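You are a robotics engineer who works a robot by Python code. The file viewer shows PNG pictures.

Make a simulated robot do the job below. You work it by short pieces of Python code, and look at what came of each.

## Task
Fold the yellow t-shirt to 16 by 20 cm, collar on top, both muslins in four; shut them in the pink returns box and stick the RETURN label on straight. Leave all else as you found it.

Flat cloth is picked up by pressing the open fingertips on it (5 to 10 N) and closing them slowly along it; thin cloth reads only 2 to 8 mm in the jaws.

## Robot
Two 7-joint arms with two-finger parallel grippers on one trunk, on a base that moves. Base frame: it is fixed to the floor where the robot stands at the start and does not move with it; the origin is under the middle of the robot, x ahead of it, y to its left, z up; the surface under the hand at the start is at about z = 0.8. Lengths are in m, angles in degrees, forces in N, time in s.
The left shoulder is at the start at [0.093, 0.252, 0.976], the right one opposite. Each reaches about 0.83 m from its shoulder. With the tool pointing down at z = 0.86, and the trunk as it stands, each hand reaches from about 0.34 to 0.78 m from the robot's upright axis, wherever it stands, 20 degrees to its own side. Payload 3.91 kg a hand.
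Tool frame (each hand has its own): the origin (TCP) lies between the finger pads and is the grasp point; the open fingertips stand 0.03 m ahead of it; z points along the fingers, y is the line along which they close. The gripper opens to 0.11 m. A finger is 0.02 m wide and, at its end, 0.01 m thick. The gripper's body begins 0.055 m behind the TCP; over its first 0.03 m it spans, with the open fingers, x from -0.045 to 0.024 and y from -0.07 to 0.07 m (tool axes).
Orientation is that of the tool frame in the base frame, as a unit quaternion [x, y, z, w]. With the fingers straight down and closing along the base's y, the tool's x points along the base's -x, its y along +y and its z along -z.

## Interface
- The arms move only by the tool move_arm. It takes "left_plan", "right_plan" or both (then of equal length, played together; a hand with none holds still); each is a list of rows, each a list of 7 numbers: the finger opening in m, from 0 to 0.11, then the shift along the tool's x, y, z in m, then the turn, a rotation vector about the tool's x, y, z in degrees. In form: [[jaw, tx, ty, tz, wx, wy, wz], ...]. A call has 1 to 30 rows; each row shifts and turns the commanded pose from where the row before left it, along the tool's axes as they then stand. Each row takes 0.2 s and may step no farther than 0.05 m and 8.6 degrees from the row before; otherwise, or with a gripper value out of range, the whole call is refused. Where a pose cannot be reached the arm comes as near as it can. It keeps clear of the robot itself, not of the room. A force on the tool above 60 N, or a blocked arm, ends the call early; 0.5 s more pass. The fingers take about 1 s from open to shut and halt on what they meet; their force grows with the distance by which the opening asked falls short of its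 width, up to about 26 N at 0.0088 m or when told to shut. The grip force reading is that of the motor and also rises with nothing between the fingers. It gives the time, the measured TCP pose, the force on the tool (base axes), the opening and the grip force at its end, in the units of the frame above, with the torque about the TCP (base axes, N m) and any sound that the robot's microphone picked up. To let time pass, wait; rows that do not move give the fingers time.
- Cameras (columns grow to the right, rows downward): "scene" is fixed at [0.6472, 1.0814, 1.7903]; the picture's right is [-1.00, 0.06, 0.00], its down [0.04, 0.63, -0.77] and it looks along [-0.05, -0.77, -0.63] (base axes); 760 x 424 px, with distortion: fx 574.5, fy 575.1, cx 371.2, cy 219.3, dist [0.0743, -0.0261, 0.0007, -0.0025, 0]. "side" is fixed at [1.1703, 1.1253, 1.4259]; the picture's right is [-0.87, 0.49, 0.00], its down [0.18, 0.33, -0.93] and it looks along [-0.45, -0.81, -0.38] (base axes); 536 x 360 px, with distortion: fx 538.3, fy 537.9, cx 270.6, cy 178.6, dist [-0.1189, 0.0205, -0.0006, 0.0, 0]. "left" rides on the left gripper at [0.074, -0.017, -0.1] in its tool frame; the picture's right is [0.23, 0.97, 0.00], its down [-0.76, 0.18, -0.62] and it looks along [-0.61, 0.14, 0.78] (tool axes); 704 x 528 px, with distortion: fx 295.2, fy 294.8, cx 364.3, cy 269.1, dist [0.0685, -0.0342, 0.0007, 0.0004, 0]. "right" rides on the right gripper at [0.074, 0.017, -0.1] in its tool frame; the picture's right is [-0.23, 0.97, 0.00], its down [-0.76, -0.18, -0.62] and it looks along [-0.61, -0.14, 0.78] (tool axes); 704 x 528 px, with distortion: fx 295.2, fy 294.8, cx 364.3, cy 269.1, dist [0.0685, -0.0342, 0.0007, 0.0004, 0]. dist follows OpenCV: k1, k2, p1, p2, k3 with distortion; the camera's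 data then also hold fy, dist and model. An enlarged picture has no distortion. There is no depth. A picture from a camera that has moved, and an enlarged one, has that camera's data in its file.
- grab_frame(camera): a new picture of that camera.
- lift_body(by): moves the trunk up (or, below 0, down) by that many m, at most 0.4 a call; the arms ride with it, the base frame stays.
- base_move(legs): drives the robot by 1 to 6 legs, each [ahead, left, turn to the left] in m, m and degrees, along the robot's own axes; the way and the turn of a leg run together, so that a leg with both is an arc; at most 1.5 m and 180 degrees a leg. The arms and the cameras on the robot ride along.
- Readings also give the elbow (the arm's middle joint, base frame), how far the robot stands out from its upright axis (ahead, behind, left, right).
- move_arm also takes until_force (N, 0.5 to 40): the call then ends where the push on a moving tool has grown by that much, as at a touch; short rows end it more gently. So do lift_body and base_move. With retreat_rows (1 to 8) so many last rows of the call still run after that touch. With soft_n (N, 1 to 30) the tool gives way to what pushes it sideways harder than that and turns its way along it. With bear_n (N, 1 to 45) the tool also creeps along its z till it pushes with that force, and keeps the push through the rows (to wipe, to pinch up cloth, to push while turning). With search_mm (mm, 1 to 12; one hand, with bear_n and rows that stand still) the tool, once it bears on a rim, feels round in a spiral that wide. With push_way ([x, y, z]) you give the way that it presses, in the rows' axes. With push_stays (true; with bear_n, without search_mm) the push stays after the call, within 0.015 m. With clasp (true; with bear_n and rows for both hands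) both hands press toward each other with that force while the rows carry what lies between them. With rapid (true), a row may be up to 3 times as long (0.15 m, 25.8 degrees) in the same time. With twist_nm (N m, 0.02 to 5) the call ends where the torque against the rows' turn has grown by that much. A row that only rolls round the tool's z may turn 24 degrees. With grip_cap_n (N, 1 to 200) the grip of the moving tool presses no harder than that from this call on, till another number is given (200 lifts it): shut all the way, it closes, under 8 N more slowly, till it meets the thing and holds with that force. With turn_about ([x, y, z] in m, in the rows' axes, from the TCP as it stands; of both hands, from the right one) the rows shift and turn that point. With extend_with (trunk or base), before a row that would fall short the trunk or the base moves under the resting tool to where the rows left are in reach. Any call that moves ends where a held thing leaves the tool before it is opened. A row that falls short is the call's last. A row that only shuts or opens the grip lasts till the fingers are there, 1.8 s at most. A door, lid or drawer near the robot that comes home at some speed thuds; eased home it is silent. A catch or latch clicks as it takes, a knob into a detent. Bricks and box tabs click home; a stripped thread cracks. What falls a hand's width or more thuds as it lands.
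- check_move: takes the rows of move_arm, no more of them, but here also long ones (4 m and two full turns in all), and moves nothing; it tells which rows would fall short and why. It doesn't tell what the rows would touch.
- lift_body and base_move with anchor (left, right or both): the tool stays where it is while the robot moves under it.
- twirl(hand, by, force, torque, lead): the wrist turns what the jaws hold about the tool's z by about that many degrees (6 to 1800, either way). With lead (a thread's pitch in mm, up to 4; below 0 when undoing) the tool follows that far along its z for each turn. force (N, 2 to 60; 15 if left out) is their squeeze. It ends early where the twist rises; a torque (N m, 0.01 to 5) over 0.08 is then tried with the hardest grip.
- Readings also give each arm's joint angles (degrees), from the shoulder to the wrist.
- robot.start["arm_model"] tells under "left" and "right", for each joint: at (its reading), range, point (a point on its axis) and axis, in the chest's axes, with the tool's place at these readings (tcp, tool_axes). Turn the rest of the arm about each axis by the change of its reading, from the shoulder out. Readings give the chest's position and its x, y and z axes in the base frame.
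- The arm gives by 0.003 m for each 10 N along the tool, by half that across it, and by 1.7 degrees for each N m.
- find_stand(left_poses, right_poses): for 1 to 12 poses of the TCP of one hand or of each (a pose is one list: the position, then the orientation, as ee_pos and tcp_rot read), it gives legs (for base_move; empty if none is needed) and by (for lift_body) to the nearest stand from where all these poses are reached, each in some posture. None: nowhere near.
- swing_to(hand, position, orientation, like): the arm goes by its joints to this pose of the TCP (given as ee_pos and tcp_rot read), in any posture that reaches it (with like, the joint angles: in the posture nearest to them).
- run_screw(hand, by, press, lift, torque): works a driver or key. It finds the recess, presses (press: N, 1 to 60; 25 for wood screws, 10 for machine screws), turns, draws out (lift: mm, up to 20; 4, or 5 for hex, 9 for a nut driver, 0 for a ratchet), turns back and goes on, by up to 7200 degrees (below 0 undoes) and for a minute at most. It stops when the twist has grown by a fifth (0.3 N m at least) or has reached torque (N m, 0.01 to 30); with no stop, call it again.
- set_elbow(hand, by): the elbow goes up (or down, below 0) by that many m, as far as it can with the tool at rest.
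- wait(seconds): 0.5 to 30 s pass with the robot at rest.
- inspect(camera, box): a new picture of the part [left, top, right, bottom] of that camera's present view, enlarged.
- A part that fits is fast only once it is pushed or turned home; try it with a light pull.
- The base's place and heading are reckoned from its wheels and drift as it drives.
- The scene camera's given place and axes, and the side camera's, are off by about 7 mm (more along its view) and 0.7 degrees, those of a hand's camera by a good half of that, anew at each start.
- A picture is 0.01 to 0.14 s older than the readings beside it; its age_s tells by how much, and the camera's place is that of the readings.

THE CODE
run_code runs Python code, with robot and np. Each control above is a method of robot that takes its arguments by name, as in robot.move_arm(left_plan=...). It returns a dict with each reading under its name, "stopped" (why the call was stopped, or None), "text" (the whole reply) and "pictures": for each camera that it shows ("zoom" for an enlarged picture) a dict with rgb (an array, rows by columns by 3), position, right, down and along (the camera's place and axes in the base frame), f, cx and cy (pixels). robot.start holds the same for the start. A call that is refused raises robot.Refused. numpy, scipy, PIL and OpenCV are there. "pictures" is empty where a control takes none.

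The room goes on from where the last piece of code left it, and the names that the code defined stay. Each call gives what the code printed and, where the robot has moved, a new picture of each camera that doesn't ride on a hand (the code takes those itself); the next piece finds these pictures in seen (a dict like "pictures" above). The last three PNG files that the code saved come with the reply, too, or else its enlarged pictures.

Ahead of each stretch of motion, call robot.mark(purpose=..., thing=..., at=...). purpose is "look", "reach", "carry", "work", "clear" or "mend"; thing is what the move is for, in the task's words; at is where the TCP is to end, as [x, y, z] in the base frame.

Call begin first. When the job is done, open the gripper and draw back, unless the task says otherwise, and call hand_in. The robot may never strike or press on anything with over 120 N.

Request:
begin()

```text
The code runs in /workdir/runs/start0.
time: 0.0
left_ee_pos: [0.3803, 0.3198, 1.0787]
left_tcp_rot: [-0.004, 1.0, 0.001, 0.001]
left_force: [0.0, 0.0, 0.0]
left_wrist_torque: [0.0, 0.0, 0.0]
left_gripper_width: 0.11
left_grip_force: 0.0
left_joint angles: [29.4, 127.7, 41.6, 110.4, 136.5, -100.5, 42.4]
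left_elbow: [0.1439, 0.5029, 1.1909]
right_ee_pos: [0.4548, -0.0605, 1.0365]
right_tcp_rot: [-0.001, 1.0, -0.002, -0.002]
right_force: [0.0, 0.0, 0.0]
right_wrist_torque: [0.0, 0.0, 0.0]
right_gripper_width: 0.11
right_grip_force: 0.0
right_joint angles: [157.1, 21.0, -84.1, 94.0, -59.9, 103.7, -101.9]
right_elbow: [0.3691, -0.343, 1.1398]
trunk travel left (down, up): [-0.235, 0.279]
robot x, y, heading: [0.0048, -0.0011, -0.1]
stands out: [0.5, 0.32, 0.58, 0.41]
chest position: [0.0768, -0.0002, 0.9885]
chest axes: [[0.7985, 0.0, -0.602], [0.0, 1.0, 0.0], [0.602, 0.0, 0.7985]]
at 0 s; pictures: scene, side
```

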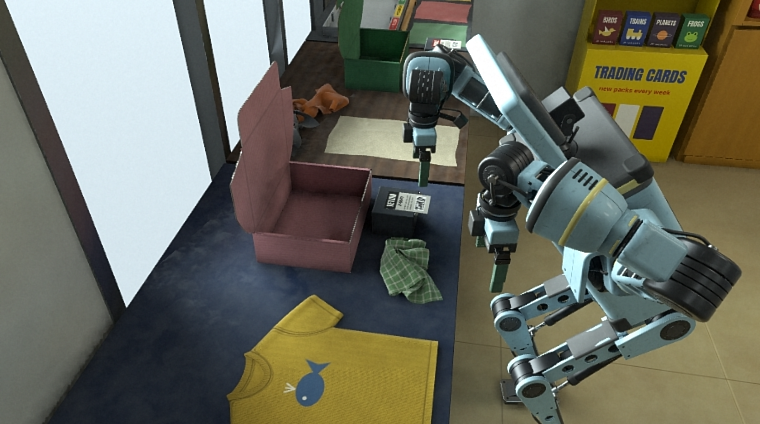

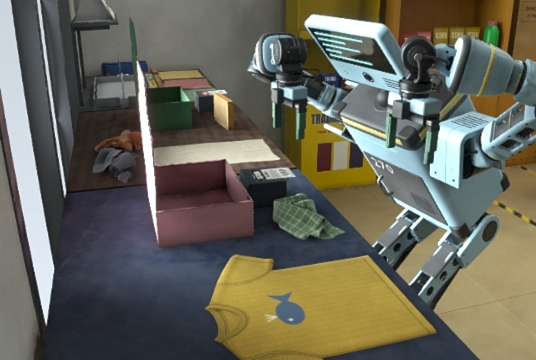

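```python
from PIL import Image
import cv2, json
print(robot.start.keys())
print(robot.start['text'][:3000])
print(robot.start['arm_model'])
def save(p,name,s=1):
    im=Image.fromarray(p['rgb'])
    if s!=1: im=im.resize((int(im.width*s),int(im.height*s)),Image.LANCZOS)
    im.save(name)
P={}
for c in ['left','right']:
    r=robot.grab_frame(camera=c); P[c]=r['pictures'][c]; save(P[c],c+'0.png',1.5)
    print({k:v for k,v in P[c].items() if k!='rgb'})
for c in ['scene','side']:
    P[c]=robot.start['pictures'][c]
    print({k:v for k,v in P[c].items() if k!='rgb'})
save(P['scene'],'scene0.png',2)
```

```text
dict_keys(['stopped', 'text', 'time', 'left_ee_pos', 'left_tcp_rot', 'left_force', 'left_wrist_torque', 'left_gripper_width', 'left_grip_force', 'left_joint angles', 'left_elbow', 'right_ee_pos', 'right_tcp_rot', 'right_force', 'right_wrist_torque', 'right_gripper_width', 'right_grip_force', 'right_joint angles', 'right_elbow', 'trunk travel left (down, up)', 'robot x, y, heading', 'stands out', 'chest position', 'chest axes', 'pictures', 'arm_model'])
time: 0.0
left_ee_pos: [0.3803, 0.3198, 1.0787]
left_tcp_rot: [-0.004, 1.0, 0.001, 0.001]
left_force: [0.0, 0.0, 0.0]
left_wrist_torque: [0.0, 0.0, 0.0]
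left_gripper_width: 0.11
left_grip_force: 0.0
left_joint angles: [29.4, 127.7, 41.6, 110.4, 136.5, -100.5, 42.4]
left_elbow: [0.1439, 0.5029, 1.1909]
right_ee_pos: [0.4548, -0.0605, 1.0365]
right_tcp_rot: [-0.001, 1.0, -0.002, -0.002]
right_force: [0.0, 0.0, 0.0]
right_wrist_torque: [0.0, 0.0, 0.0]
right_gripper_width: 0.11
right_grip_force: 0.0
right_joint angles: [157.1, 21.0, -84.1, 94.0, -59.9, 103.7, -101.9]
right_elbow: [0.3691, -0.343, 1.1398]
trunk travel left (down, up): [-0.235, 0.279]
robot x, y, heading: [0.0048, -0.0011, -0.1]
stands out: [0.5, 0.32, 0.58, 0.41]
chest position: [0.0768, -0.0002, 0.9885]
chest axes: [[0.7985, 0.0, -0.602], [0.0, 1.0, 0.0], [0.602, 0.0, 0.7985]]
{'left': {'at': [29.39, 127.75, 41.57, 110.41, 136.49, -100.51, 42.38], 'range': [[-66.0, 170.0], [-23.0, 147.0], [-147.0, 147.0], [2.0, 144.0], [-164.0, 164.0], [-115.0, 115.0], [-172.0, 172.0]], 'point': [[0.02, 0.182, 0.0], [0.02, 0.252, 0.0], [-0.01, 0.3309, 0.0532], [-0.0682, 0.503, 0.2022], [-0.0259, 0.4564, 0.2835], [0.0732, 0.3193, 0.406], [0.1065, 0.3194, 0.3622]], 'axis': [[0.0, -1.0, 0.0], [0.8713, 0.0, 0.4908], [0.3005, -0.7907, -0.5333], [0.8685, 0.458, -0.1898], [-0.4744, 0.6564, -0.5866], [-0.5307, -0.7449, -0.4044], [-0.6041, -0.0023, 0.7969]], 'slides': [False, False, False, False, False, False, False], 'tcp': [0.188, 0.3197, 0.2546], 'tool_axes': [[-0.7969, -0.0093, -0.6041], [-0.0088, 1.0, -0.0038], [0.6041, 0.0023, -0.7969]]}, 'right': {'at': [157.1, 20.96, -84.13, 93.99, -59.88, 103.73, -101.89], 'range': [[-66.0, 170.0], [-23.0, 147.0], [-147.0, 147.0], [2.0, 144.0], [-164.0, 164.0], [-115.0, 115.0], [-172.0, 172.0]], 'point': [[0.02, -0.182, 0.0], [0.02, -0.252, 0.0], [0.0563, -0.2877, 0.0859], [0.1423, -0.3432, 0.2973], [0.1551, -0.2584, 0.354], [0.159, -0.0597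, 0.4181], [0.192, -0.0598, 0.374]], 'axis': [[0.0, -1.0, 0.0], [0.9212, 0.0, -0.3892], [0.3634, -0.3578, 0.8602], [-0.9306, -0.0955, 0.3534], [0.0189, 0.9516, 0.3069], [-0.7832, 0.2049, -0.5871], [0.5992, -0.0032, -0.8006]], 'slides': [False, False, False, False, False, False, False], 'tcp': [0.2729, -0.0603, 0.266], 'tool_axes': [[-0.8006, -0.0012, -0.5992], [0.001, 1.0, -0.0033], [0.5992, -0.0032, -0.8006]]}}
{'position': array([0.3064, 0.302 , 1.1785]), 'right': array([-0.237 ,  0.9715,  0.003 ]), 'down': array([0.759 , 0.1833, 0.6248]), 'along': array([ 0.6065,  0.1504, -0.7808]), 'f': 295.2, 'cx': 364.3, 'cy': 269.1, 'fy': 294.8, 'dist': array([ 0.0685, -0.0342,  0.0007,  0.0004,  0.    ]), 'model': 'radial', 'age_s': 0.052}
{'position': array([ 0.3815, -0.0434,  1.1369]), 'right': array([ 0.2254,  0.9742, -0.0033]), 'down': array([ 0.7648, -0.1748,  0.6201]), 'along': array([ 0.6036, -0.1424, -0.7845]), 'f': 295.2, 'cx': 364.3, 'cy': 269.1, 'fy': 294.8, 'dist': array([ 0.0685, -0.0342,  0.0007,  0.0004,  0.    ]), 'model': 'radial', 'age_s': 0.038}
{'position': array([0.6472, 1.0814, 1.7903]), 'right': array([-0.9979,  0.0641,  0.    ]), 'down': array([ 0.0406,  0.6324, -0.7736]), 'along': array([-0.0496, -0.772 , -0.6337]), 'f': 574.5, 'cx': 371.2, 'cy': 219.3, 'fy': 575.1, 'dist': array([ 0.0743, -0.0261,  0.0007, -0.0025,  0.    ]), 'model': 'radial', 'age_s': 0.04}
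{'position': array([1.1703, 1.1253, 1.4259]), 'right': array([-0.872 ,  0.4894,  0.    ]), 'down': array([ 0.184 ,  0.3278, -0.9267]), 'along': array([-0.4535, -0.8081, -0.3759]), 'f': 538.3, 'cx': 270.6, 'cy': 178.6, 'fy': 537.9, 'dist': array([-0.1189,  0.0205, -0.0006,  0.    ,  0.    ]), 'model': 'radial', 'age_s': 0.037}
at 0 s; pictures: left0.png, right0.png, scene0.png
```

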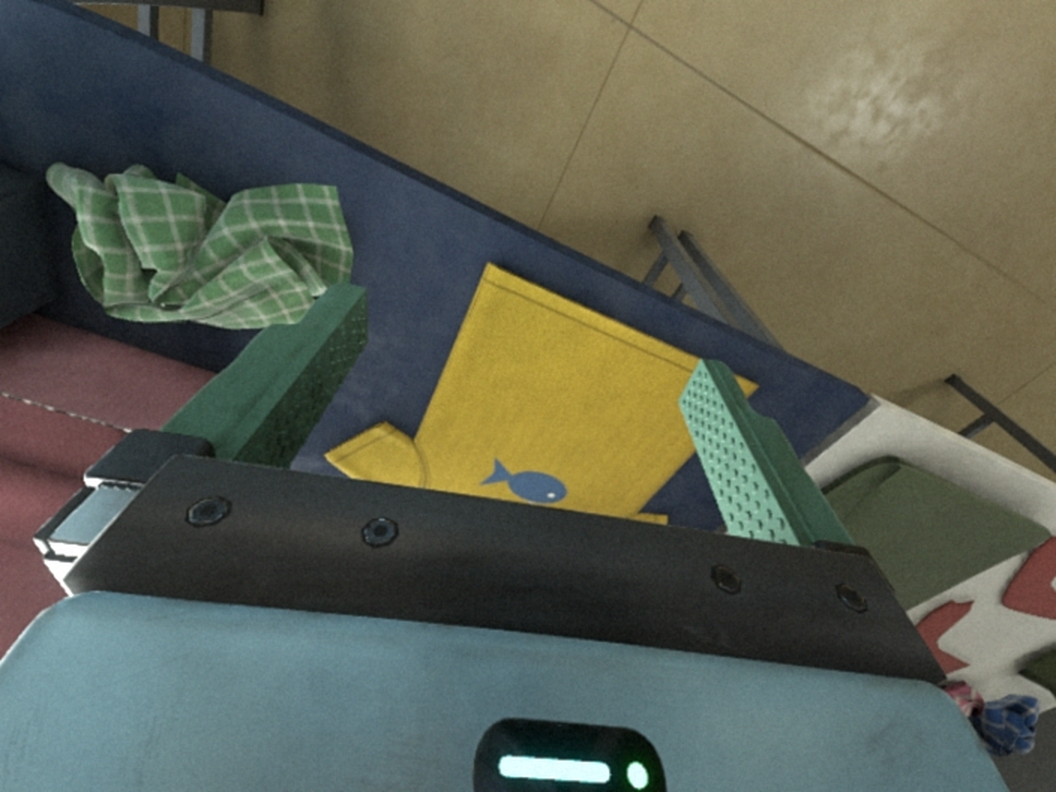

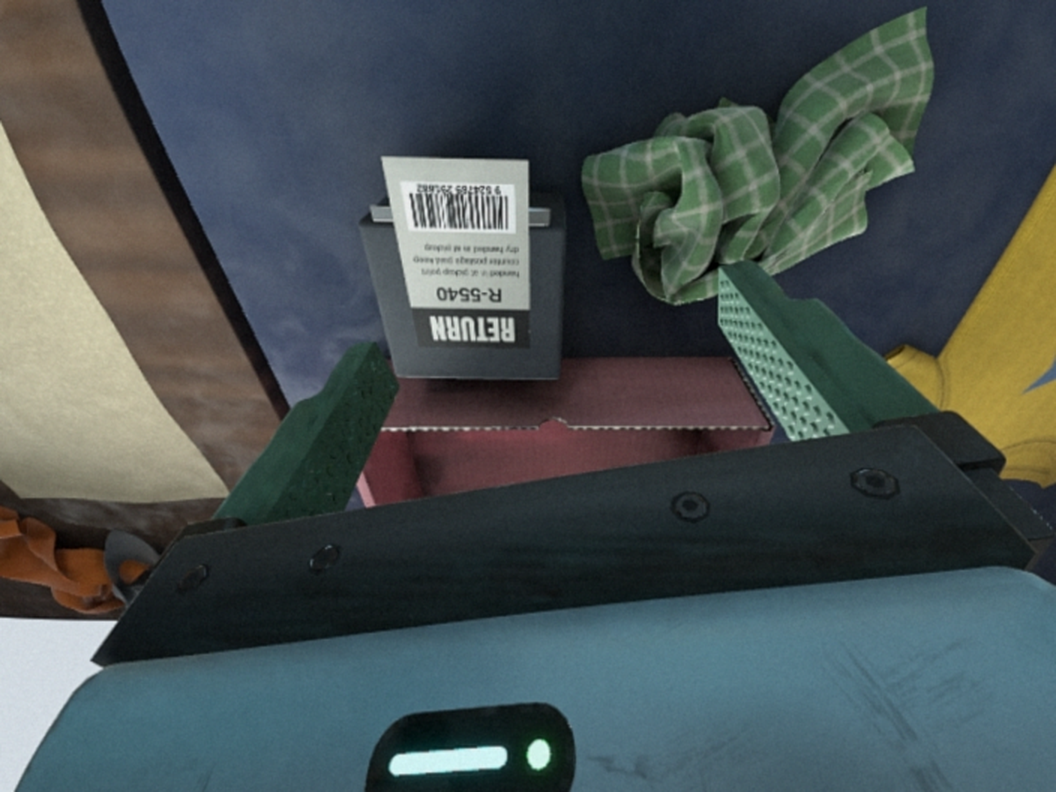

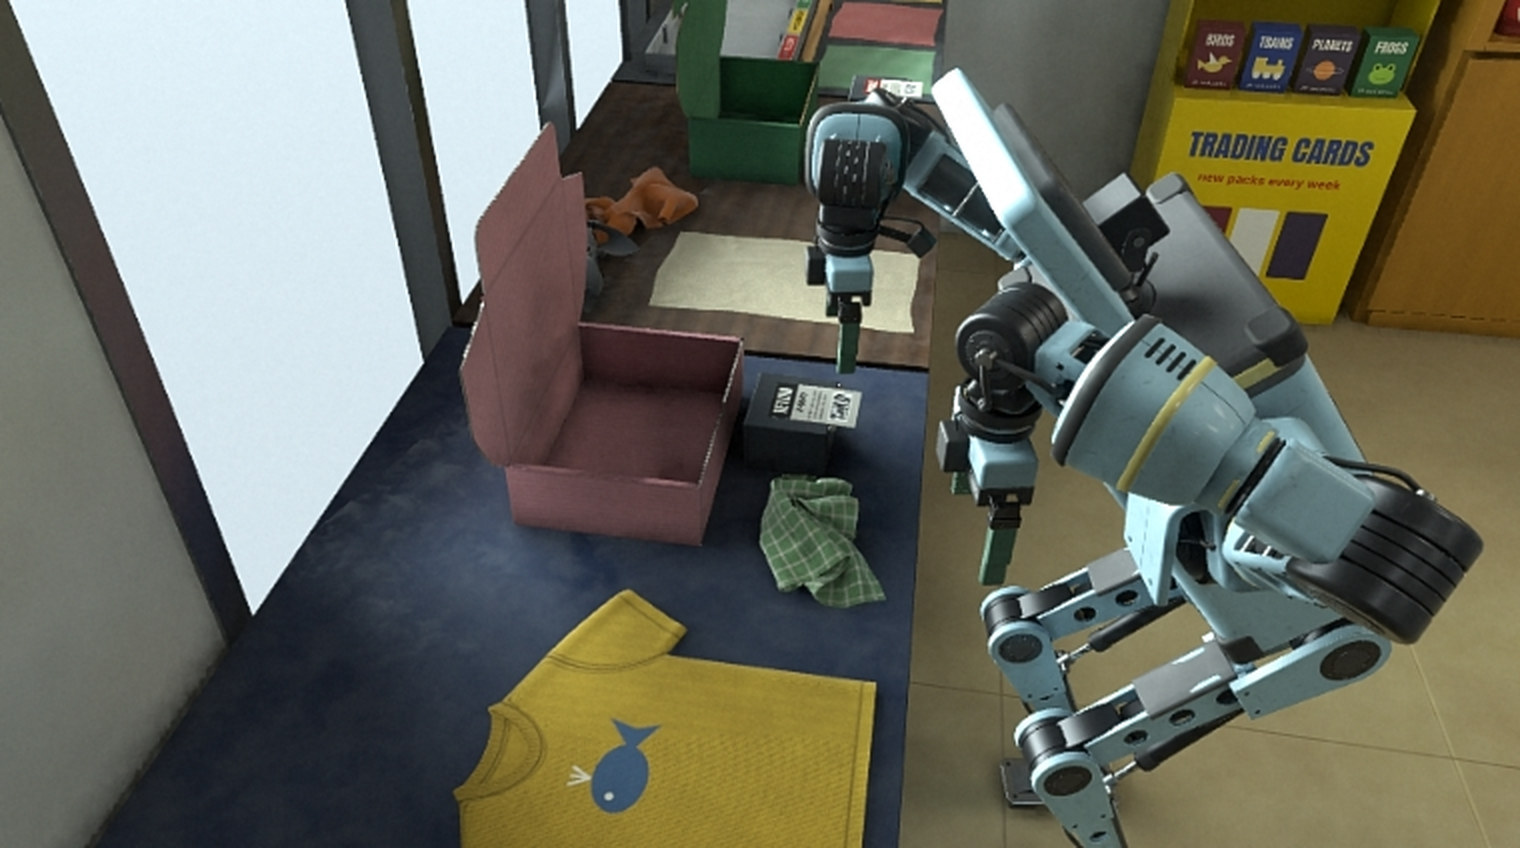

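```python
def zoom(cam,box,name):
    r=robot.inspect(camera=cam,box=box); p=r['pictures']['zoom']; save(p,name); return p
z1=zoom('scene',[260,40,480,200],'z1.png')
z2=zoom('side',[50,50,300,215],'z2.png')
z3=zoom('scene',[210,50,470,320],'z3.png')
print(z1['rgb'].shape, {k:v for k,v in z1.items() if k!='rgb'})
```

```text
(422, 760, 3) {'position': array([0.6472, 1.0814, 1.7903]), 'right': array([-0.9979,  0.0641,  0.    ]), 'down': array([ 0.0406,  0.6324, -0.7736]), 'along': array([-0.0496, -0.772 , -0.6337]), 'f': 1524.8, 'cx': 382.6, 'cy': 472.3, 'age_s': 0.04}
at 0 s; pictures: z1.png, z2.png, z3.png
```

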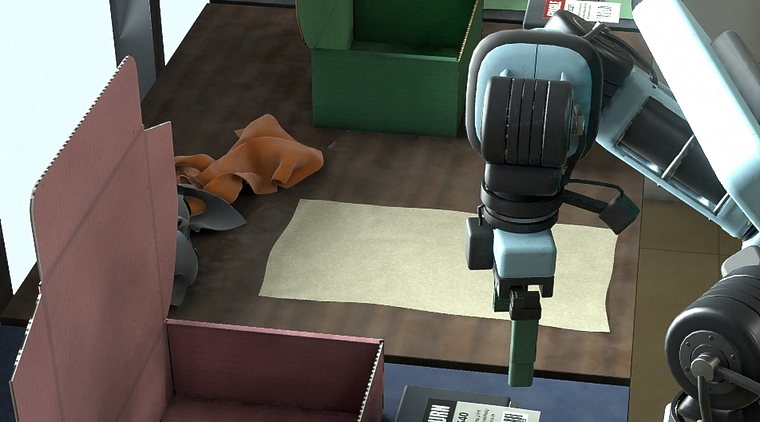

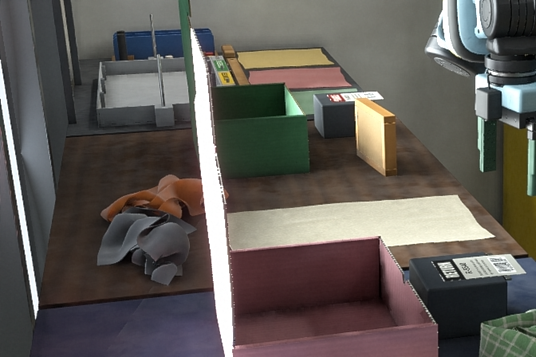

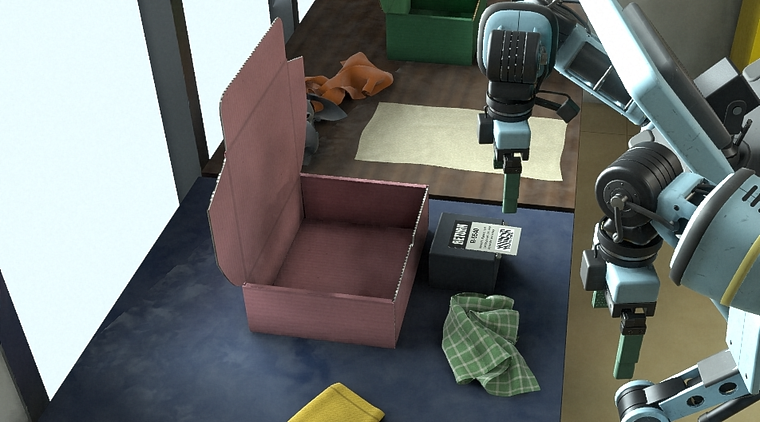

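```python
z1=zoom('right',[370,0,650,215],'z1.png')
z2=zoom('left',[20,80,260,240],'z2.png')
z3=zoom('scene',[355,225,475,315],'z3.png')
```

```text
at 0 s; pictures: z1.png, z2.png, z3.png
```

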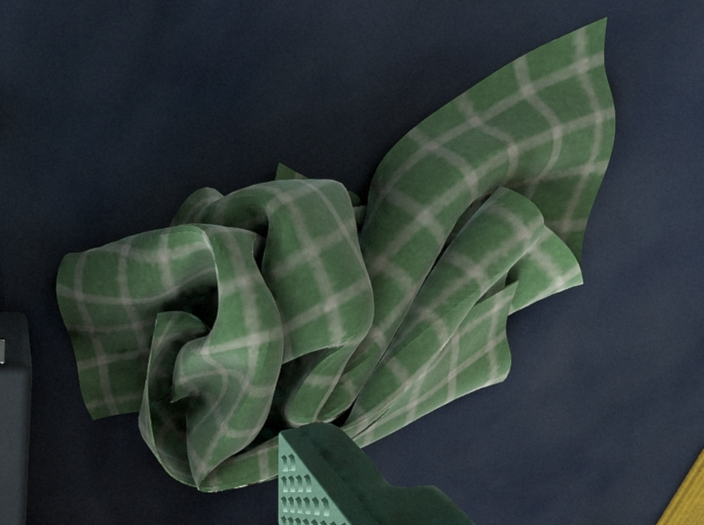

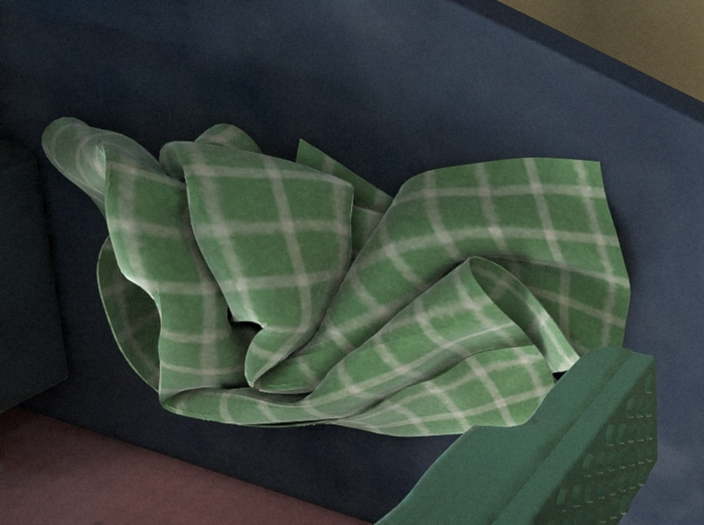

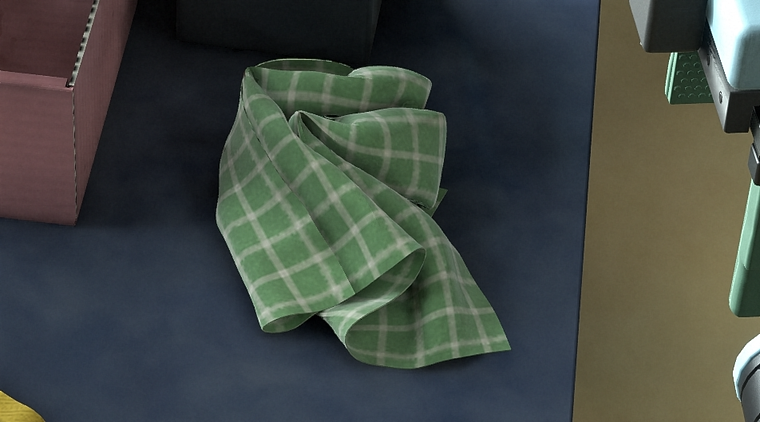

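```python
z1=zoom('left',[500,250,704,528],'z1.png')
z2=zoom('side',[255,175,365,255],'z2.png')
z3=zoom('side',[30,120,300,360],'z3.png')
```

```text
at 0 s; pictures: z1.png, z2.png, z3.png
```

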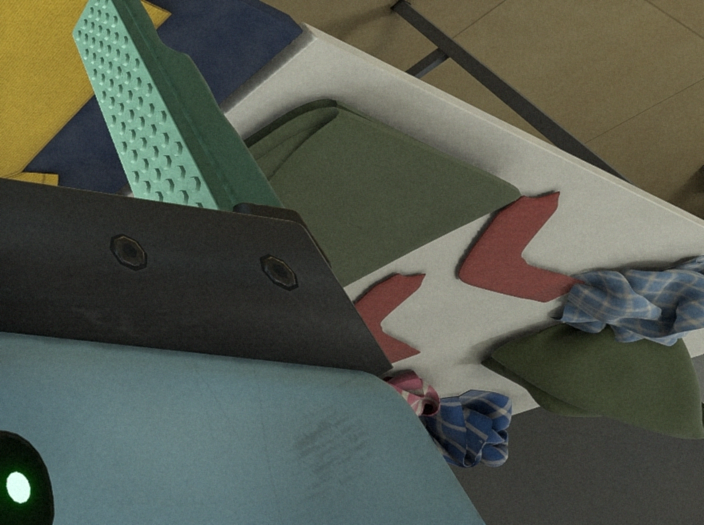

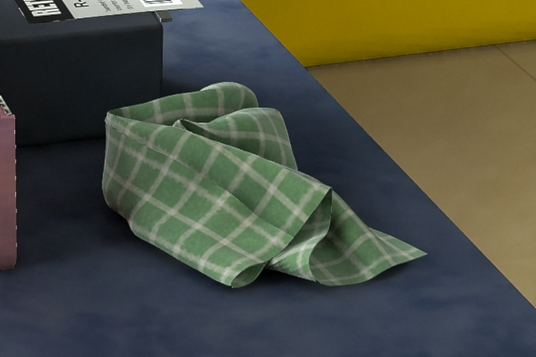

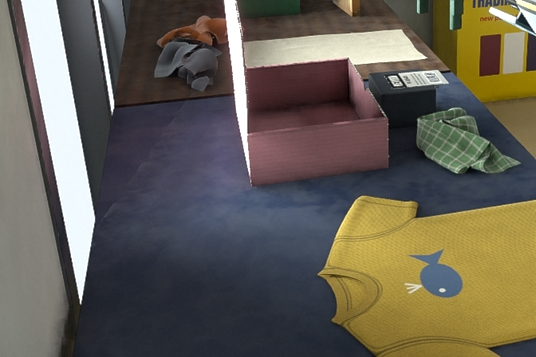

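```python
z1=zoom('right',[380,55,530,215],'z1.png')
z2=zoom('right',[490,0,630,190],'z2.png')
z3=zoom('left',[25,95,165,225],'z3.png')
```

```text
at 0 s; pictures: z1.png, z2.png, z3.png
```

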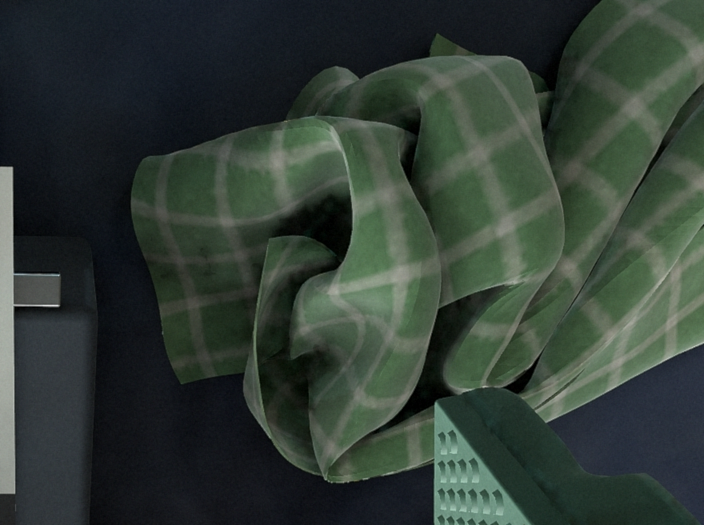

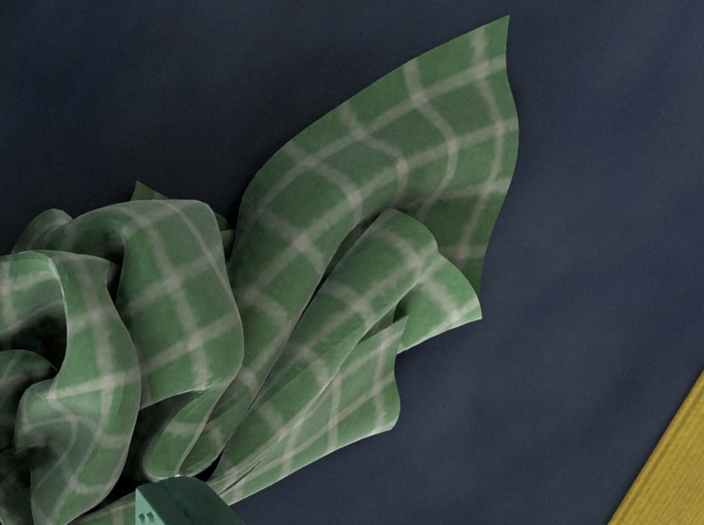

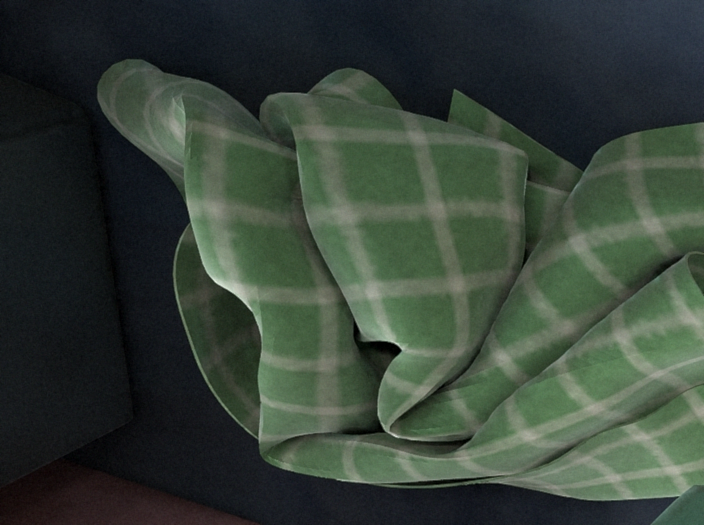

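```python
from scipy.spatial.transform import Rotation as Rot
def camR(p): 
    R=np.array([p['right'],p['down'],p['along']],float); U,S,V=np.linalg.svd(R); return U@V
def Kof(p): return np.array([[p['f'],0,p['cx']],[0,p.get('fy',p['f']),p['cy']],[0,0,1.]])
def dof(p): return np.array(p.get('dist',np.zeros(5)),float)
def proj(p,X):
    X=np.asarray(X,float); sh=X.shape[:-1]; Xc=(X.reshape(-1,3)-p['position'])@camR(p).T
    z=Xc[:,2]; x=Xc[:,0]/z; y=Xc[:,1]/z; k1,k2,p1,p2,k3=dof(p); r2=x*x+y*y
    rad=1+k1*r2+k2*r2**2+k3*r2**3
    xd=x*rad+2*p1*x*y+p2*(r2+2*x*x); yd=y*rad+p1*(r2+2*y*y)+2*p2*x*y
    K=Kof(p); uv=np.stack([K[0,0]*xd+K[0,2],K[1,1]*yd+K[1,2]],-1)
    uv[(z<=0.01)|(r2>2.6)]=-1e4
    return uv.reshape(sh+(2,))
def ray(p,uv):
    n=cv2.undistortPointsIter(np.array(uv,float).reshape(-1,1,2),Kof(p),dof(p),None,None,(3,50,1e-9)).reshape(-1,2)
    d=np.c_[n,np.ones(len(n))]@camR(p); return d/np.linalg.norm(d,axis=1)[:,None]
def onz(p,uv,z):
    d=ray(p,uv); t=(z-p['position'][2])/d[:,2]; r=p['position']+d*t[:,None]
    return r[0] if np.ndim(uv)==1 else r
def tri(*obs):
    A=np.zeros((3,3)); b=np.zeros(3); L=[]
    for p,uv in obs:
        d=ray(p,uv)[0]; M=np.eye(3)-np.outer(d,d); A+=M; b+=M@p['position']; L.append((M,p['position']))
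    X=np.linalg.solve(A,b); return X.round(4),[round(float(np.linalg.norm(M@(X-c))),4) for M,c in L]
def ortho(p,xr,yr,z,res=0.001,grid=0.05,name=None,gain=1.0):
    # picture: up = +x, left = +y
    xs=np.arange(xr[1],xr[0],-res); ys=np.arange(yr[1],yr[0],-res)
    X,Y=np.meshgrid(xs,ys,indexing='ij'); uv=proj(p,np.stack([X,Y,np.full_like(X,z)],-1)).astype(np.float32)
    im=cv2.remap(p['rgb'],uv[...,0],uv[...,1],cv2.INTER_CUBIC)
    im=np.clip(im.astype(float)*gain,0,255).astype(np.uint8)
    if grid:
        ov=im.copy()
        for x in np.arange(np.ceil(xr[0]/grid)*grid,xr[1],grid):
            r=int(round((xr[1]-x)/res)); cv2.line(ov,(0,r),(im.shape[1],r),(255,255,255),1)
        for y in np.arange(np.ceil(yr[0]/grid)*grid,yr[1],grid):
            c=int(round((yr[1]-y)/res)); cv2.line(ov,(c,0),(c,im.shape[0]),(255,255,255),1)
        im=cv2.addWeighted(im,0.75,ov,0.25,0)
        for x in np.arange(np.ceil(xr[0]/grid)*grid,xr[1],grid):
            r=int(round((xr[1]-x)/res)); cv2.putText(im,'%.2f'%x,(2,r-2),0,0.4,(255,255,0),1)
        for y in np.arange(np.ceil(yr[0]/grid)*grid,yr[1],grid):
            c=int(round((yr[1]-y)/res)); cv2.putText(im,'%.2f'%y,(c+2,12),0,0.4,(0,255,255),1)
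    if name: Image.fromarray(im).save(name)
    return im
ortho(P['scene'],(0.3,1.3),(-1.2,0.8),0.8,0.0014,0.1,'o1.png');
ortho(P['left'],(0.3,1.3),(-0.2,1.9),0.8,0.0014,0.1,'o2.png');
z=zoom('scene',[320,105,420,175],'z3.png')
```

```text
at 0 s; pictures: o1.png, o2.png, z3.png
```

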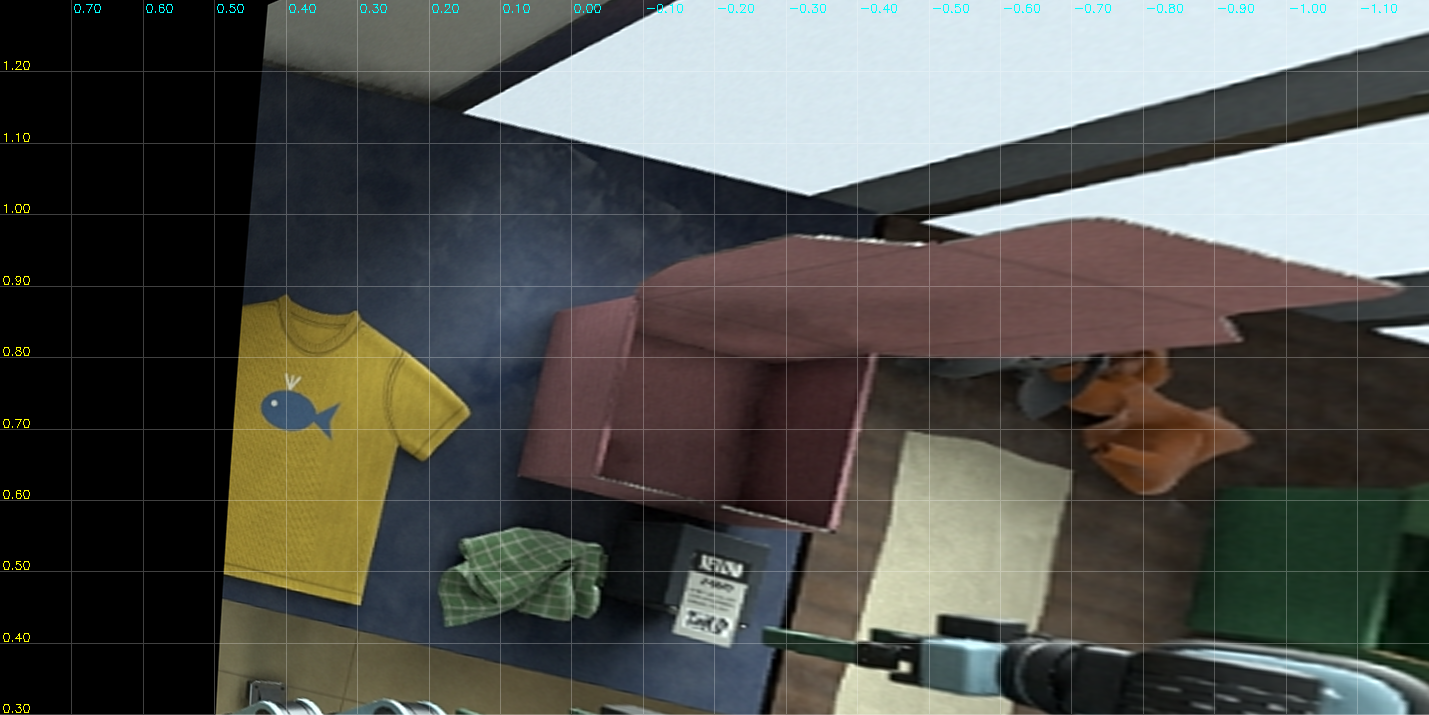

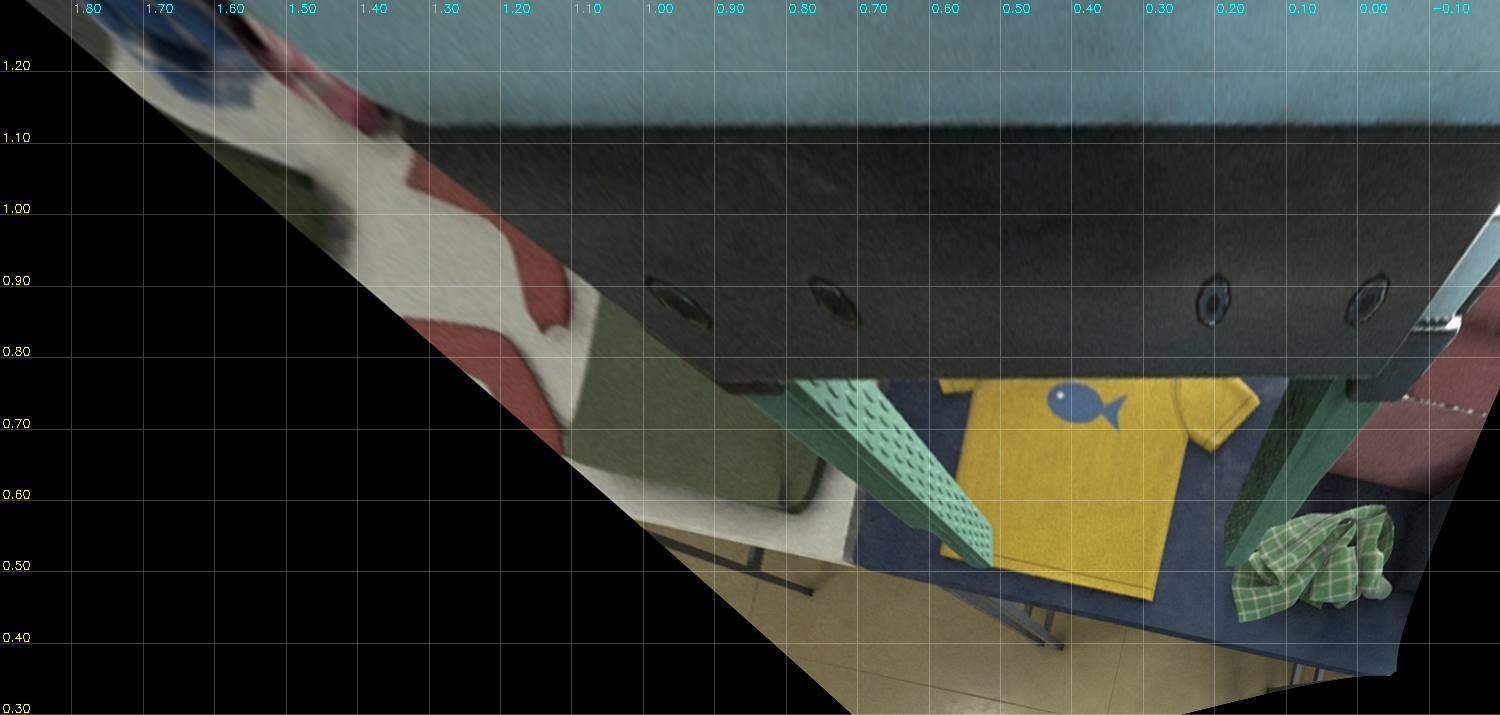

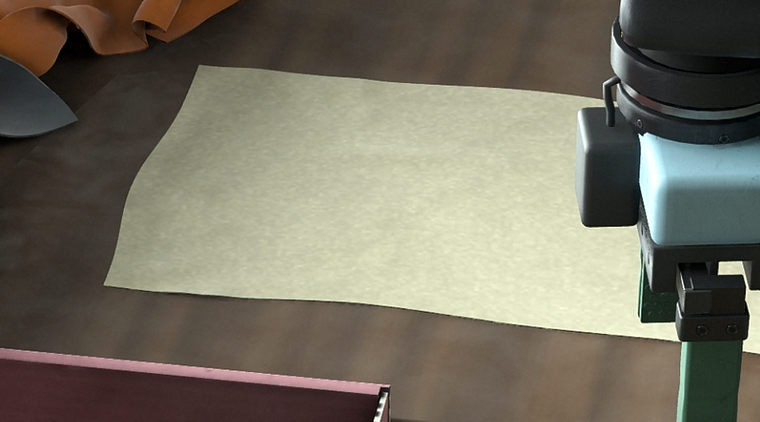

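```python
S,D,L,R_=P['scene'],P['side'],P['left'],P['right']
print('hem right corner',tri((S,(438,341)),(D,(368,256)),(L,(326,175.5))))
print('sleeve tip',tri((S,(314,295)),(D,(234,255)),(L,(216.5,304))))
print('sleeve low',tri((S,(343,314)),(D,(273,259)),(L,(257,281.5))))
print('hem left corner',tri((D,(437,332)),(L,(505,257))))
print('green A',tri((S,(442.5,300)),(D,(344,234)),(L,(224.5,124)),(R_,(617,5))))
print('feet',onz(L,(437,145),0.02),onz(L,(634,252),0.02),onz(L,(175,10),0.02),onz(L,(100,22),0.02))
print('knee',tri((S,(507,320)),(D,(397,245))))
print('base corner',onz(S,(502,385),0.2),onz(S,(502,385),0.1))
z=zoom('scene',[440,270,760,424],'z1.png')
z=zoom('side',[330,180,536,360],'z2.png')
z=zoom('scene',[220,55,330,255],'z3.png')
```

```text
hem right corner (array([0.4539, 0.2952, 0.8003]), [0.0021, 0.0061, 0.0082])
sleeve tip (array([0.7216, 0.1486, 0.8075]), [0.0027, 0.0053, 0.008])
sleeve low (array([0.6552, 0.2125, 0.8085]), [0.0019, 0.0036, 0.0055])
hem left corner (array([0.5213, 0.5849, 0.8023]), [0.0034, 0.0034])
green A (array([0.4219, 0.1691, 0.7917]), [0.0024, 0.003, 0.0103, 0.0085])
feet [0.5666651  0.64764683 0.02      ] [0.81041203 1.72410733 0.02      ] [ 0.40063965 -0.23516294  0.02      ] [ 0.47887345 -0.45670888  0.02      ]
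knee (array([0.2622, 0.1915, 0.7265]), [0.0046, 0.0046])
base corner [0.15670361 0.00781403 0.2       ] [ 0.1258606  -0.05969436  0.1       ]
at 0 s; pictures: z1.png, z2.png, z3.png
```

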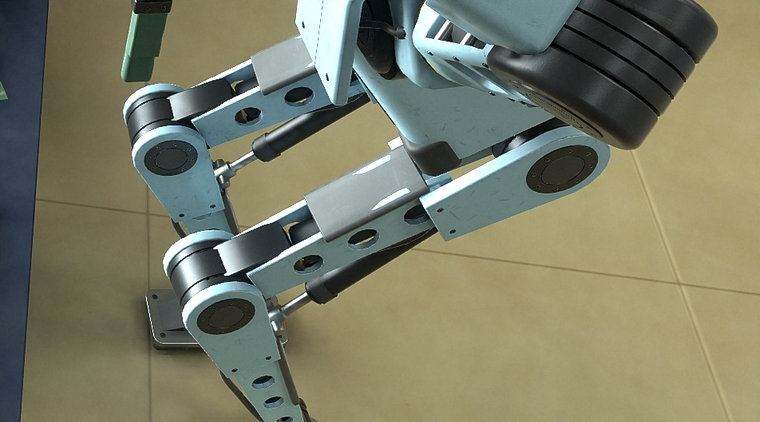

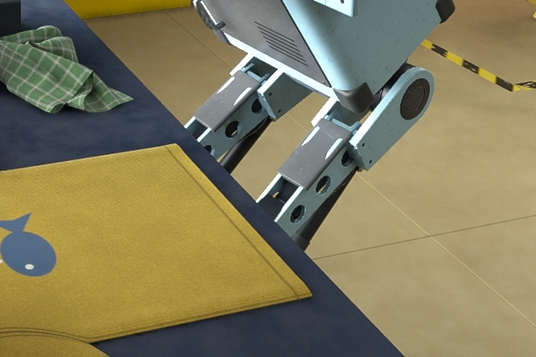

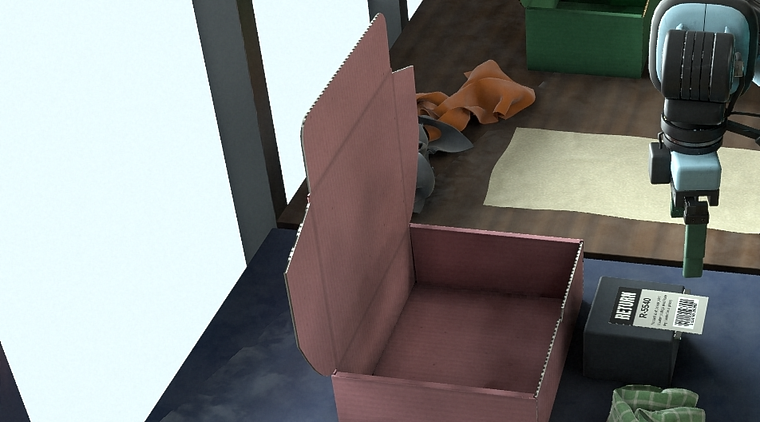

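```python
def ony(p,uv,y):
    d=ray(p,uv)[0]; t=(y-p['position'][1])/d[1]; return (p['position']+d*t).round(3)
print('left knee',ony(S,(533,388),0.16),ony(S,(507,375),0.12),'right knee',ony(S,(507,320),-0.08),ony(S,(490,305),-0.12))
TH=np.radians(-12.0)
RT=Rot.from_euler('z',TH)
def W(u,v,z=0.0): return RT.apply([u,v,z])
def T(X): return RT.inv().apply(X)
DOWN=Rot.from_quat([0,1,0,0])
def ori(yaw=0,pitch=0,roll=0):
    # table frame; yaw about z; pitch>0 tips the fingers forward (along the yawed +u); roll>0 tips them to the left
    return RT*Rot.from_euler('z',yaw,degrees=True)*Rot.from_euler('y',-pitch,degrees=True)*Rot.from_euler('x',roll,degrees=True)*DOWN
ST=dict(robot.start)
def upd(r):
    for k,v in r.items():
        if k not in('pictures',): ST[k]=v
    return r
def pose(h): return np.array(ST[h+'_ee_pos'],float),Rot.from_quat(ST[h+'_tcp_rot'])
def show(r=None):
    r=r or ST
    print('t',ST['time'],'stopped',ST['stopped'],'base',ST['robot x, y, heading'])
    for h in('left','right'):
        p,R=pose(h); tip=p+R.apply([0,0,0.03])
        print(' ',h,'tcp(uvz)',T(p).round(4),'tip',T(tip).round(4),'zax',T(R.apply([0,0,1])).round(2),'yax',T(R.apply([0,1,0])).round(2),'F',T(ST[h+'_force']).round(1),'jaw',ST[h+'_gripper_width'],ST[h+'_grip_force'],'q',np.round(ST[h+'_joint angles']).astype(int).tolist())
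show()
for pt,nm in [((438,341),'hemR'),((314,295),'slv')]: print(nm,T(onz(S,pt,0.803)))
for pt in [(464,186),(457,330),(451,420)]: print('edge',T(onz(S,pt,0.8)))
print(robot.find_stand(left_poses=[list(W(u,0.65,z))+list(ori().as_quat()) for u,z in[(0.40,0.83),(0.78,0.83),(0.45,1.25),(0.75,1.2)]],right_poses=[list(W(u,0.40,z))+list(ori().as_quat()) for u,z in[(0.40,0.83),(0.78,0.83),(0.45,1.25),(0.75,1.2)]]))
```

```text
left knee [0.136 0.16  0.404] [0.2   0.12  0.413] right knee [ 0.149 -0.08   0.411] [ 0.197 -0.12   0.438]
t 0.0 stopped None base [0.0048, -0.0011, -0.1]
  left tcp(uvz) [0.3055 0.3919 1.0787] tip [0.3055 0.392  1.0487] zax [ 0.  0. -1.] yax [-0.22  0.98  0.  ] F [0. 0. 0.] jaw 0.11 0.0 q [29, 128, 42, 110, 136, -100, 42]
  right tcp(uvz) [0.4574 0.0354 1.0365] tip [0.4573 0.0352 1.0065] zax [-0. -0. -1.] yax [-0.21  0.98 -0.  ] F [0. 0. 0.] jaw 0.11 0.0 q [157, 21, -84, 94, -60, 104, -102]
hemR [0.38085468 0.38674377 0.803     ]
slv [0.67428899 0.29428439 0.803     ]
edge [ 0.33693454 -0.19503601  0.8       ]
edge [0.34116313 0.34792825 0.8       ]
edge [0.34646594 0.56725258 0.8       ]
{'stopped': None, 'text': 'legs: None\nby: None', 'legs': None, 'by': None, 'pictures': {}}
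at 0 s; pictures: scene, side
```

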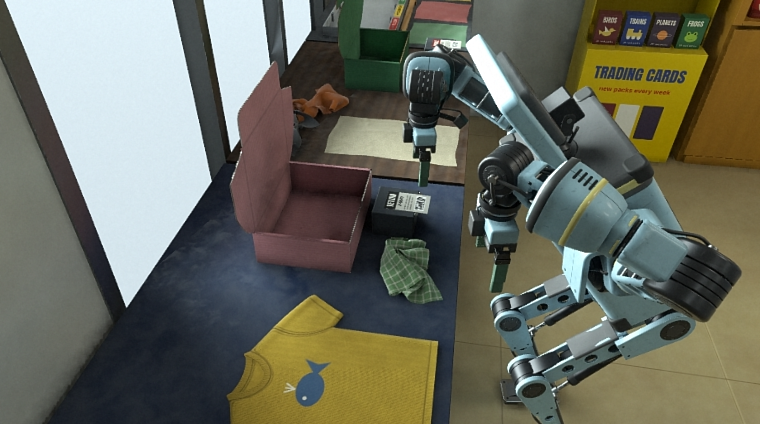

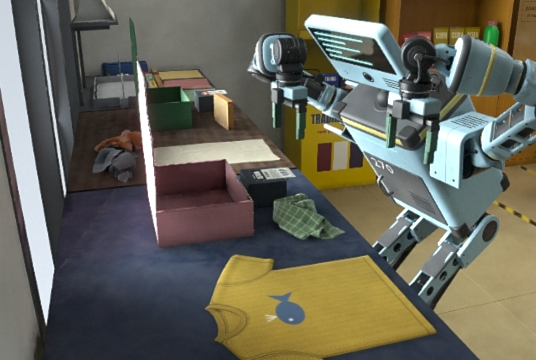

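```python
from scipy.spatial.transform import Slerp
def row(p0,R0,p1,R1,jaw):
    t=R0.inv().apply(p1-p0); w=np.degrees((R0.inv()*R1).as_rotvec())
    return [float(np.clip(jaw,0,0.11))]+[float(x) for x in t]+[float(x) for x in w]
def rows_from(h,poses,start=None):
    p,R=start or pose(h); out=[]
    for (p1,R1,j) in poses:
        out.append(row(p,R,np.asarray(p1,float),R1,j)); p,R=np.asarray(p1,float),R1
    return out
import time
t0=time.time()
for x,y,z in [(0.30,0.12,0.83),(0.25,0.15,0.83),(0.70,0.12,0.83),(0.75,0.12,0.83),(0.40,0.12,1.25),(0.6,0.12,1.25)]:
    r=robot.check_move(left_plan=rows_from('left',[((x,y,z),DOWN,0.05)]))
    print((x,y,z),r['text'])
print(r.keys(),time.time()-t0)
```

```text
(0.3, 0.12, 0.83) left hand would fall short: row 1 (row 1: the arm would meet the robot's body; short by 0.122 m and 0.0 degrees; the last pose is in reach with the trunk moved by 0.1 m; with extend_with the robot looks for a place from which the rows are in reach)
(0.25, 0.15, 0.83) left hand would fall short: row 1 (row 1: joint 4 at its end (1 is at the shoulder); short by 0.13 m and 0.0 degrees; the last pose is in reach with the trunk moved by 0.2 m; with extend_with the robot looks for a place from which the rows are in reach)
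(0.7, 0.12, 0.83) left hand would fall short: row 1 (row 1: joint 2 at its end (1 is at the shoulder); short by 0.158 m and 0.0 degrees; another posture of the arm reaches the last pose; with extend_with the robot looks for a place from which the rows are in reach)
(0.75, 0.12, 0.83) left hand would fall short: row 1 (row 1: joint 2 at its end (1 is at the shoulder); short by 0.203 m and 0.0 degrees; no clear posture reaches the last pose from here; it does with the base 0.1 m ahead and 0.0 to the left; it does with the tool turned by [0.0, -30.0, 0.0] degrees about the base axes; with extend_with the robot looks for a place from which the rows are in reach)
(0.4, 0.12, 1.25) left hand would fall short: row 1 (row 1: the arm would meet the robot's body; short by 0.099 m and 0.0 degrees; the last pose is in reach with the trunk moved by 0.15 m; with extend_with the robot looks for a place from which the rows are in reach)
(0.6, 0.12, 1.25) left hand would fall short: row 1 (row 1: joint 2, 6 at its end (1 is at the shoulder); short by 0.183 m and 0.0 degrees; the last pose is in reach with the trunk moved by 0.15 m; with extend_with the robot looks for a place from which the rows are in reach)
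dict_keys(['stopped', 'text', 'left hand would fall short', 'pictures']) 0.6802530288696289
at 0 s; pictures: scene, side
```

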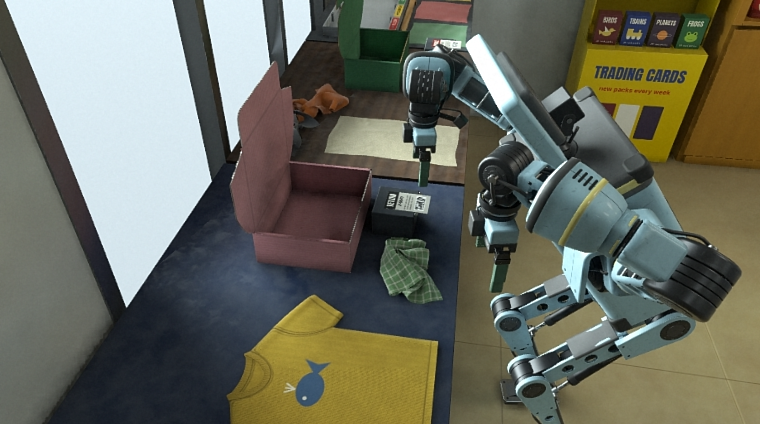

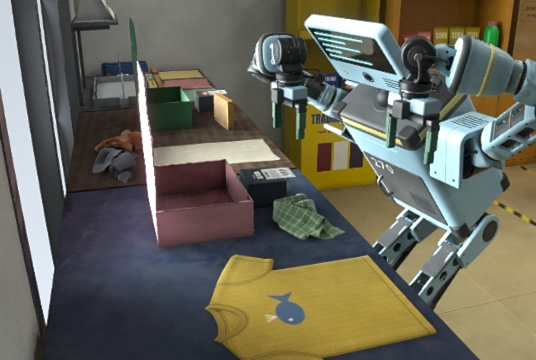

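```python
AM=robot.start['arm_model']
def rodr(a,t):
    K=np.array([[0,-a[2],a[1]],[a[2],0,-a[0]],[-a[1],a[0],0]]); return np.eye(3)+np.sin(t)*K+(1-np.cos(t))*K@K
MOD={}
for h in('left','right'):
    m=AM[h]; ax=np.array(m['axis']); ax/=np.linalg.norm(ax,axis=1)[:,None]
    Rt=np.array(m['tool_axes']).T; U,S_,V=np.linalg.svd(Rt)
    MOD[h]=dict(q0=np.array(m['at']),lim=np.array(m['range']),pt=np.array(m['point']),ax=ax,tcp=np.array(m['tcp']),Rt=U@V)
def chest():
    return np.array(ST['chest position'],float),np.array(ST['chest axes'],float).T
def fk(h,q,ch=None):
    m=MOD[h]; cp,cR=ch or chest(); R=cR.copy(); t=cp.copy(); pts=[];axs=[]
    for i in range(7):
        pts.append(R@m['pt'][i]+t); axs.append(R@m['ax'][i])
        Ri=rodr(m['ax'][i],np.radians(q[i]-m['q0'][i])); t=t+R@(m['pt'][i]-Ri@m['pt'][i]); R=R@Ri
    return R@m['tcp']+t,R@m['Rt'],np.array(pts),np.array(axs)
for h in('left','right'):
    p,R,pts,axs=fk(h,ST[h+'_joint angles']); print(h,p.round(4),R.round(2).tolist()); print(pts.round(3))
    p,R,pts,axs=fk(h,np.zeros(7),(np.zeros(3),np.eye(3))); print('zero',p.round(3),R.round(2).tolist(),pts.round(3).tolist(),axs.round(2).tolist())
def ik(h,p,R,q,ch=None,it=60,center=0.0):
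    m=MOD[h]; q=np.array(q,float); Rm=R.as_matrix(); lo,hi=m['lim'].T; mid=(lo+hi)/2; half=(hi-lo)/2
    for k in range(it):
        x,Rx,pts,axs=fk(h,q,ch); e=np.r_[p-x,0.3*Rot.from_matrix(Rm@Rx.T).as_rotvec()]
        J=np.r_[np.cross(axs,x-pts).T,0.3*axs.T]
        Ji=J.T@np.linalg.inv(J@J.T+1e-4*np.eye(6)); dq=Ji@e
        if center and k<it-10:
            s=(q-mid)/half; g=-center*np.sign(s)*np.abs(s)**5
            dq+= (np.eye(7)-Ji@J)@g
        n=np.abs(dq).max()
        if n>0.3: dq*=0.3/n
        q=np.clip(q+np.degrees(dq),lo,hi)
        if not center and np.linalg.norm(e)<2e-4: break
    x,Rx,pts,axs=fk(h,q,ch)
    err=np.linalg.norm(np.r_[p-x,0.3*Rot.from_matrix(Rm@Rx.T).as_rotvec()])
    return q,err,np.minimum(q-lo,hi-q).min(),pts
rng=np.random.default_rng(0)
def sols(h,p,R,ch=None,n=30):
    out=[]; lo,hi=MOD[h]['lim'].T
    for i in range(n):
        q,e,mg,pts=ik(h,np.array(p,float),R,lo+(hi-lo)*rng.random(7),ch,it=90,center=0.5)
        if e<2e-3 and not any(np.abs(q-o[0]).max()<20 for o in out): out.append((q,mg,pts[3]))
    return sorted(out,key=lambda o:-o[1])
for h,s in(('left',1),('right',-1)):
    for o in sols(h,(0.52,0.13*s,0.85),DOWN): print(h,o[0].round(),round(o[1]),o[2].round(2))
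```

```text
left [0.3802 0.3195 1.0788] [[-1.0, -0.01, 0.0], [-0.01, 1.0, 0.0], [-0.0, 0.0, -1.0]]
[[0.093 0.182 0.976]
 [0.093 0.252 0.976]
 [0.101 0.331 1.037]
 [0.144 0.503 1.191]
 [0.227 0.456 1.23 ]
 [0.38  0.319 1.269]
 [0.38  0.319 1.214]]
zero [ 0.02   0.252 -0.83 ] [[-1.0, -0.0, -0.0], [-0.0, 1.0, -0.0], [0.0, -0.0, -1.0]] [[0.02, 0.182, 0.0], [0.02, 0.252, 0.0], [0.02, 0.252, -0.1], [0.05, 0.252, -0.333], [0.02, 0.252, -0.431], [0.02, 0.252, -0.64], [0.02, 0.252, -0.695]] [[0.0, -1.0, 0.0], [1.0, 0.0, 0.0], [0.0, 0.0, 1.0], [-0.0, -1.0, 0.0], [0.0, 0.0, 1.0], [0.0, -1.0, 0.0], [0.0, 0.0, 1.0]]
right [ 0.4549 -0.0606  1.0368] [[-1.0, -0.0, -0.0], [-0.0, 1.0, -0.0], [0.0, -0.0, -1.0]]
[[ 0.093 -0.182  0.976]
 [ 0.093 -0.252  0.976]
 [ 0.173 -0.288  1.023]
 [ 0.369 -0.344  1.14 ]
 [ 0.414 -0.259  1.178]
 [ 0.455 -0.06   1.227]
 [ 0.455 -0.06   1.172]]
zero [ 0.02  -0.252 -0.83 ] [[-1.0, -0.0, 0.0], [-0.0, 1.0, -0.0], [-0.0, -0.0, -1.0]] [[0.02, -0.182, 0.0], [0.02, -0.252, 0.0], [0.02, -0.252, -0.1], [0.05, -0.252, -0.333], [0.02, -0.252, -0.431], [0.02, -0.252, -0.64], [0.02, -0.252, -0.695]] [[0.0, -1.0, 0.0], [-1.0, 0.0, 0.0], [-0.0, -0.0, -1.0], [-0.0, -1.0, 0.0], [-0.0, -0.0, -1.0], [0.0, -1.0, 0.0], [0.0, -0.0, -1.0]]
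left [ 136.   33.  -91.  102.  -82.   92. -110.] 23 [0.38 0.41 1.02]
left [135.  33. -89. 102.  97. -94.  70.] 21 [0.39 0.41 1.02]
right [ 136.   33.  -91.  102.  -82.   92. -110.] 23 [ 0.39 -0.41  1.02]
right [135.  33. -89. 102.  97. -94.  70.] 21 [ 0.39 -0.41  1.02]
at 0 s; pictures: none, as the robot has not moved
```

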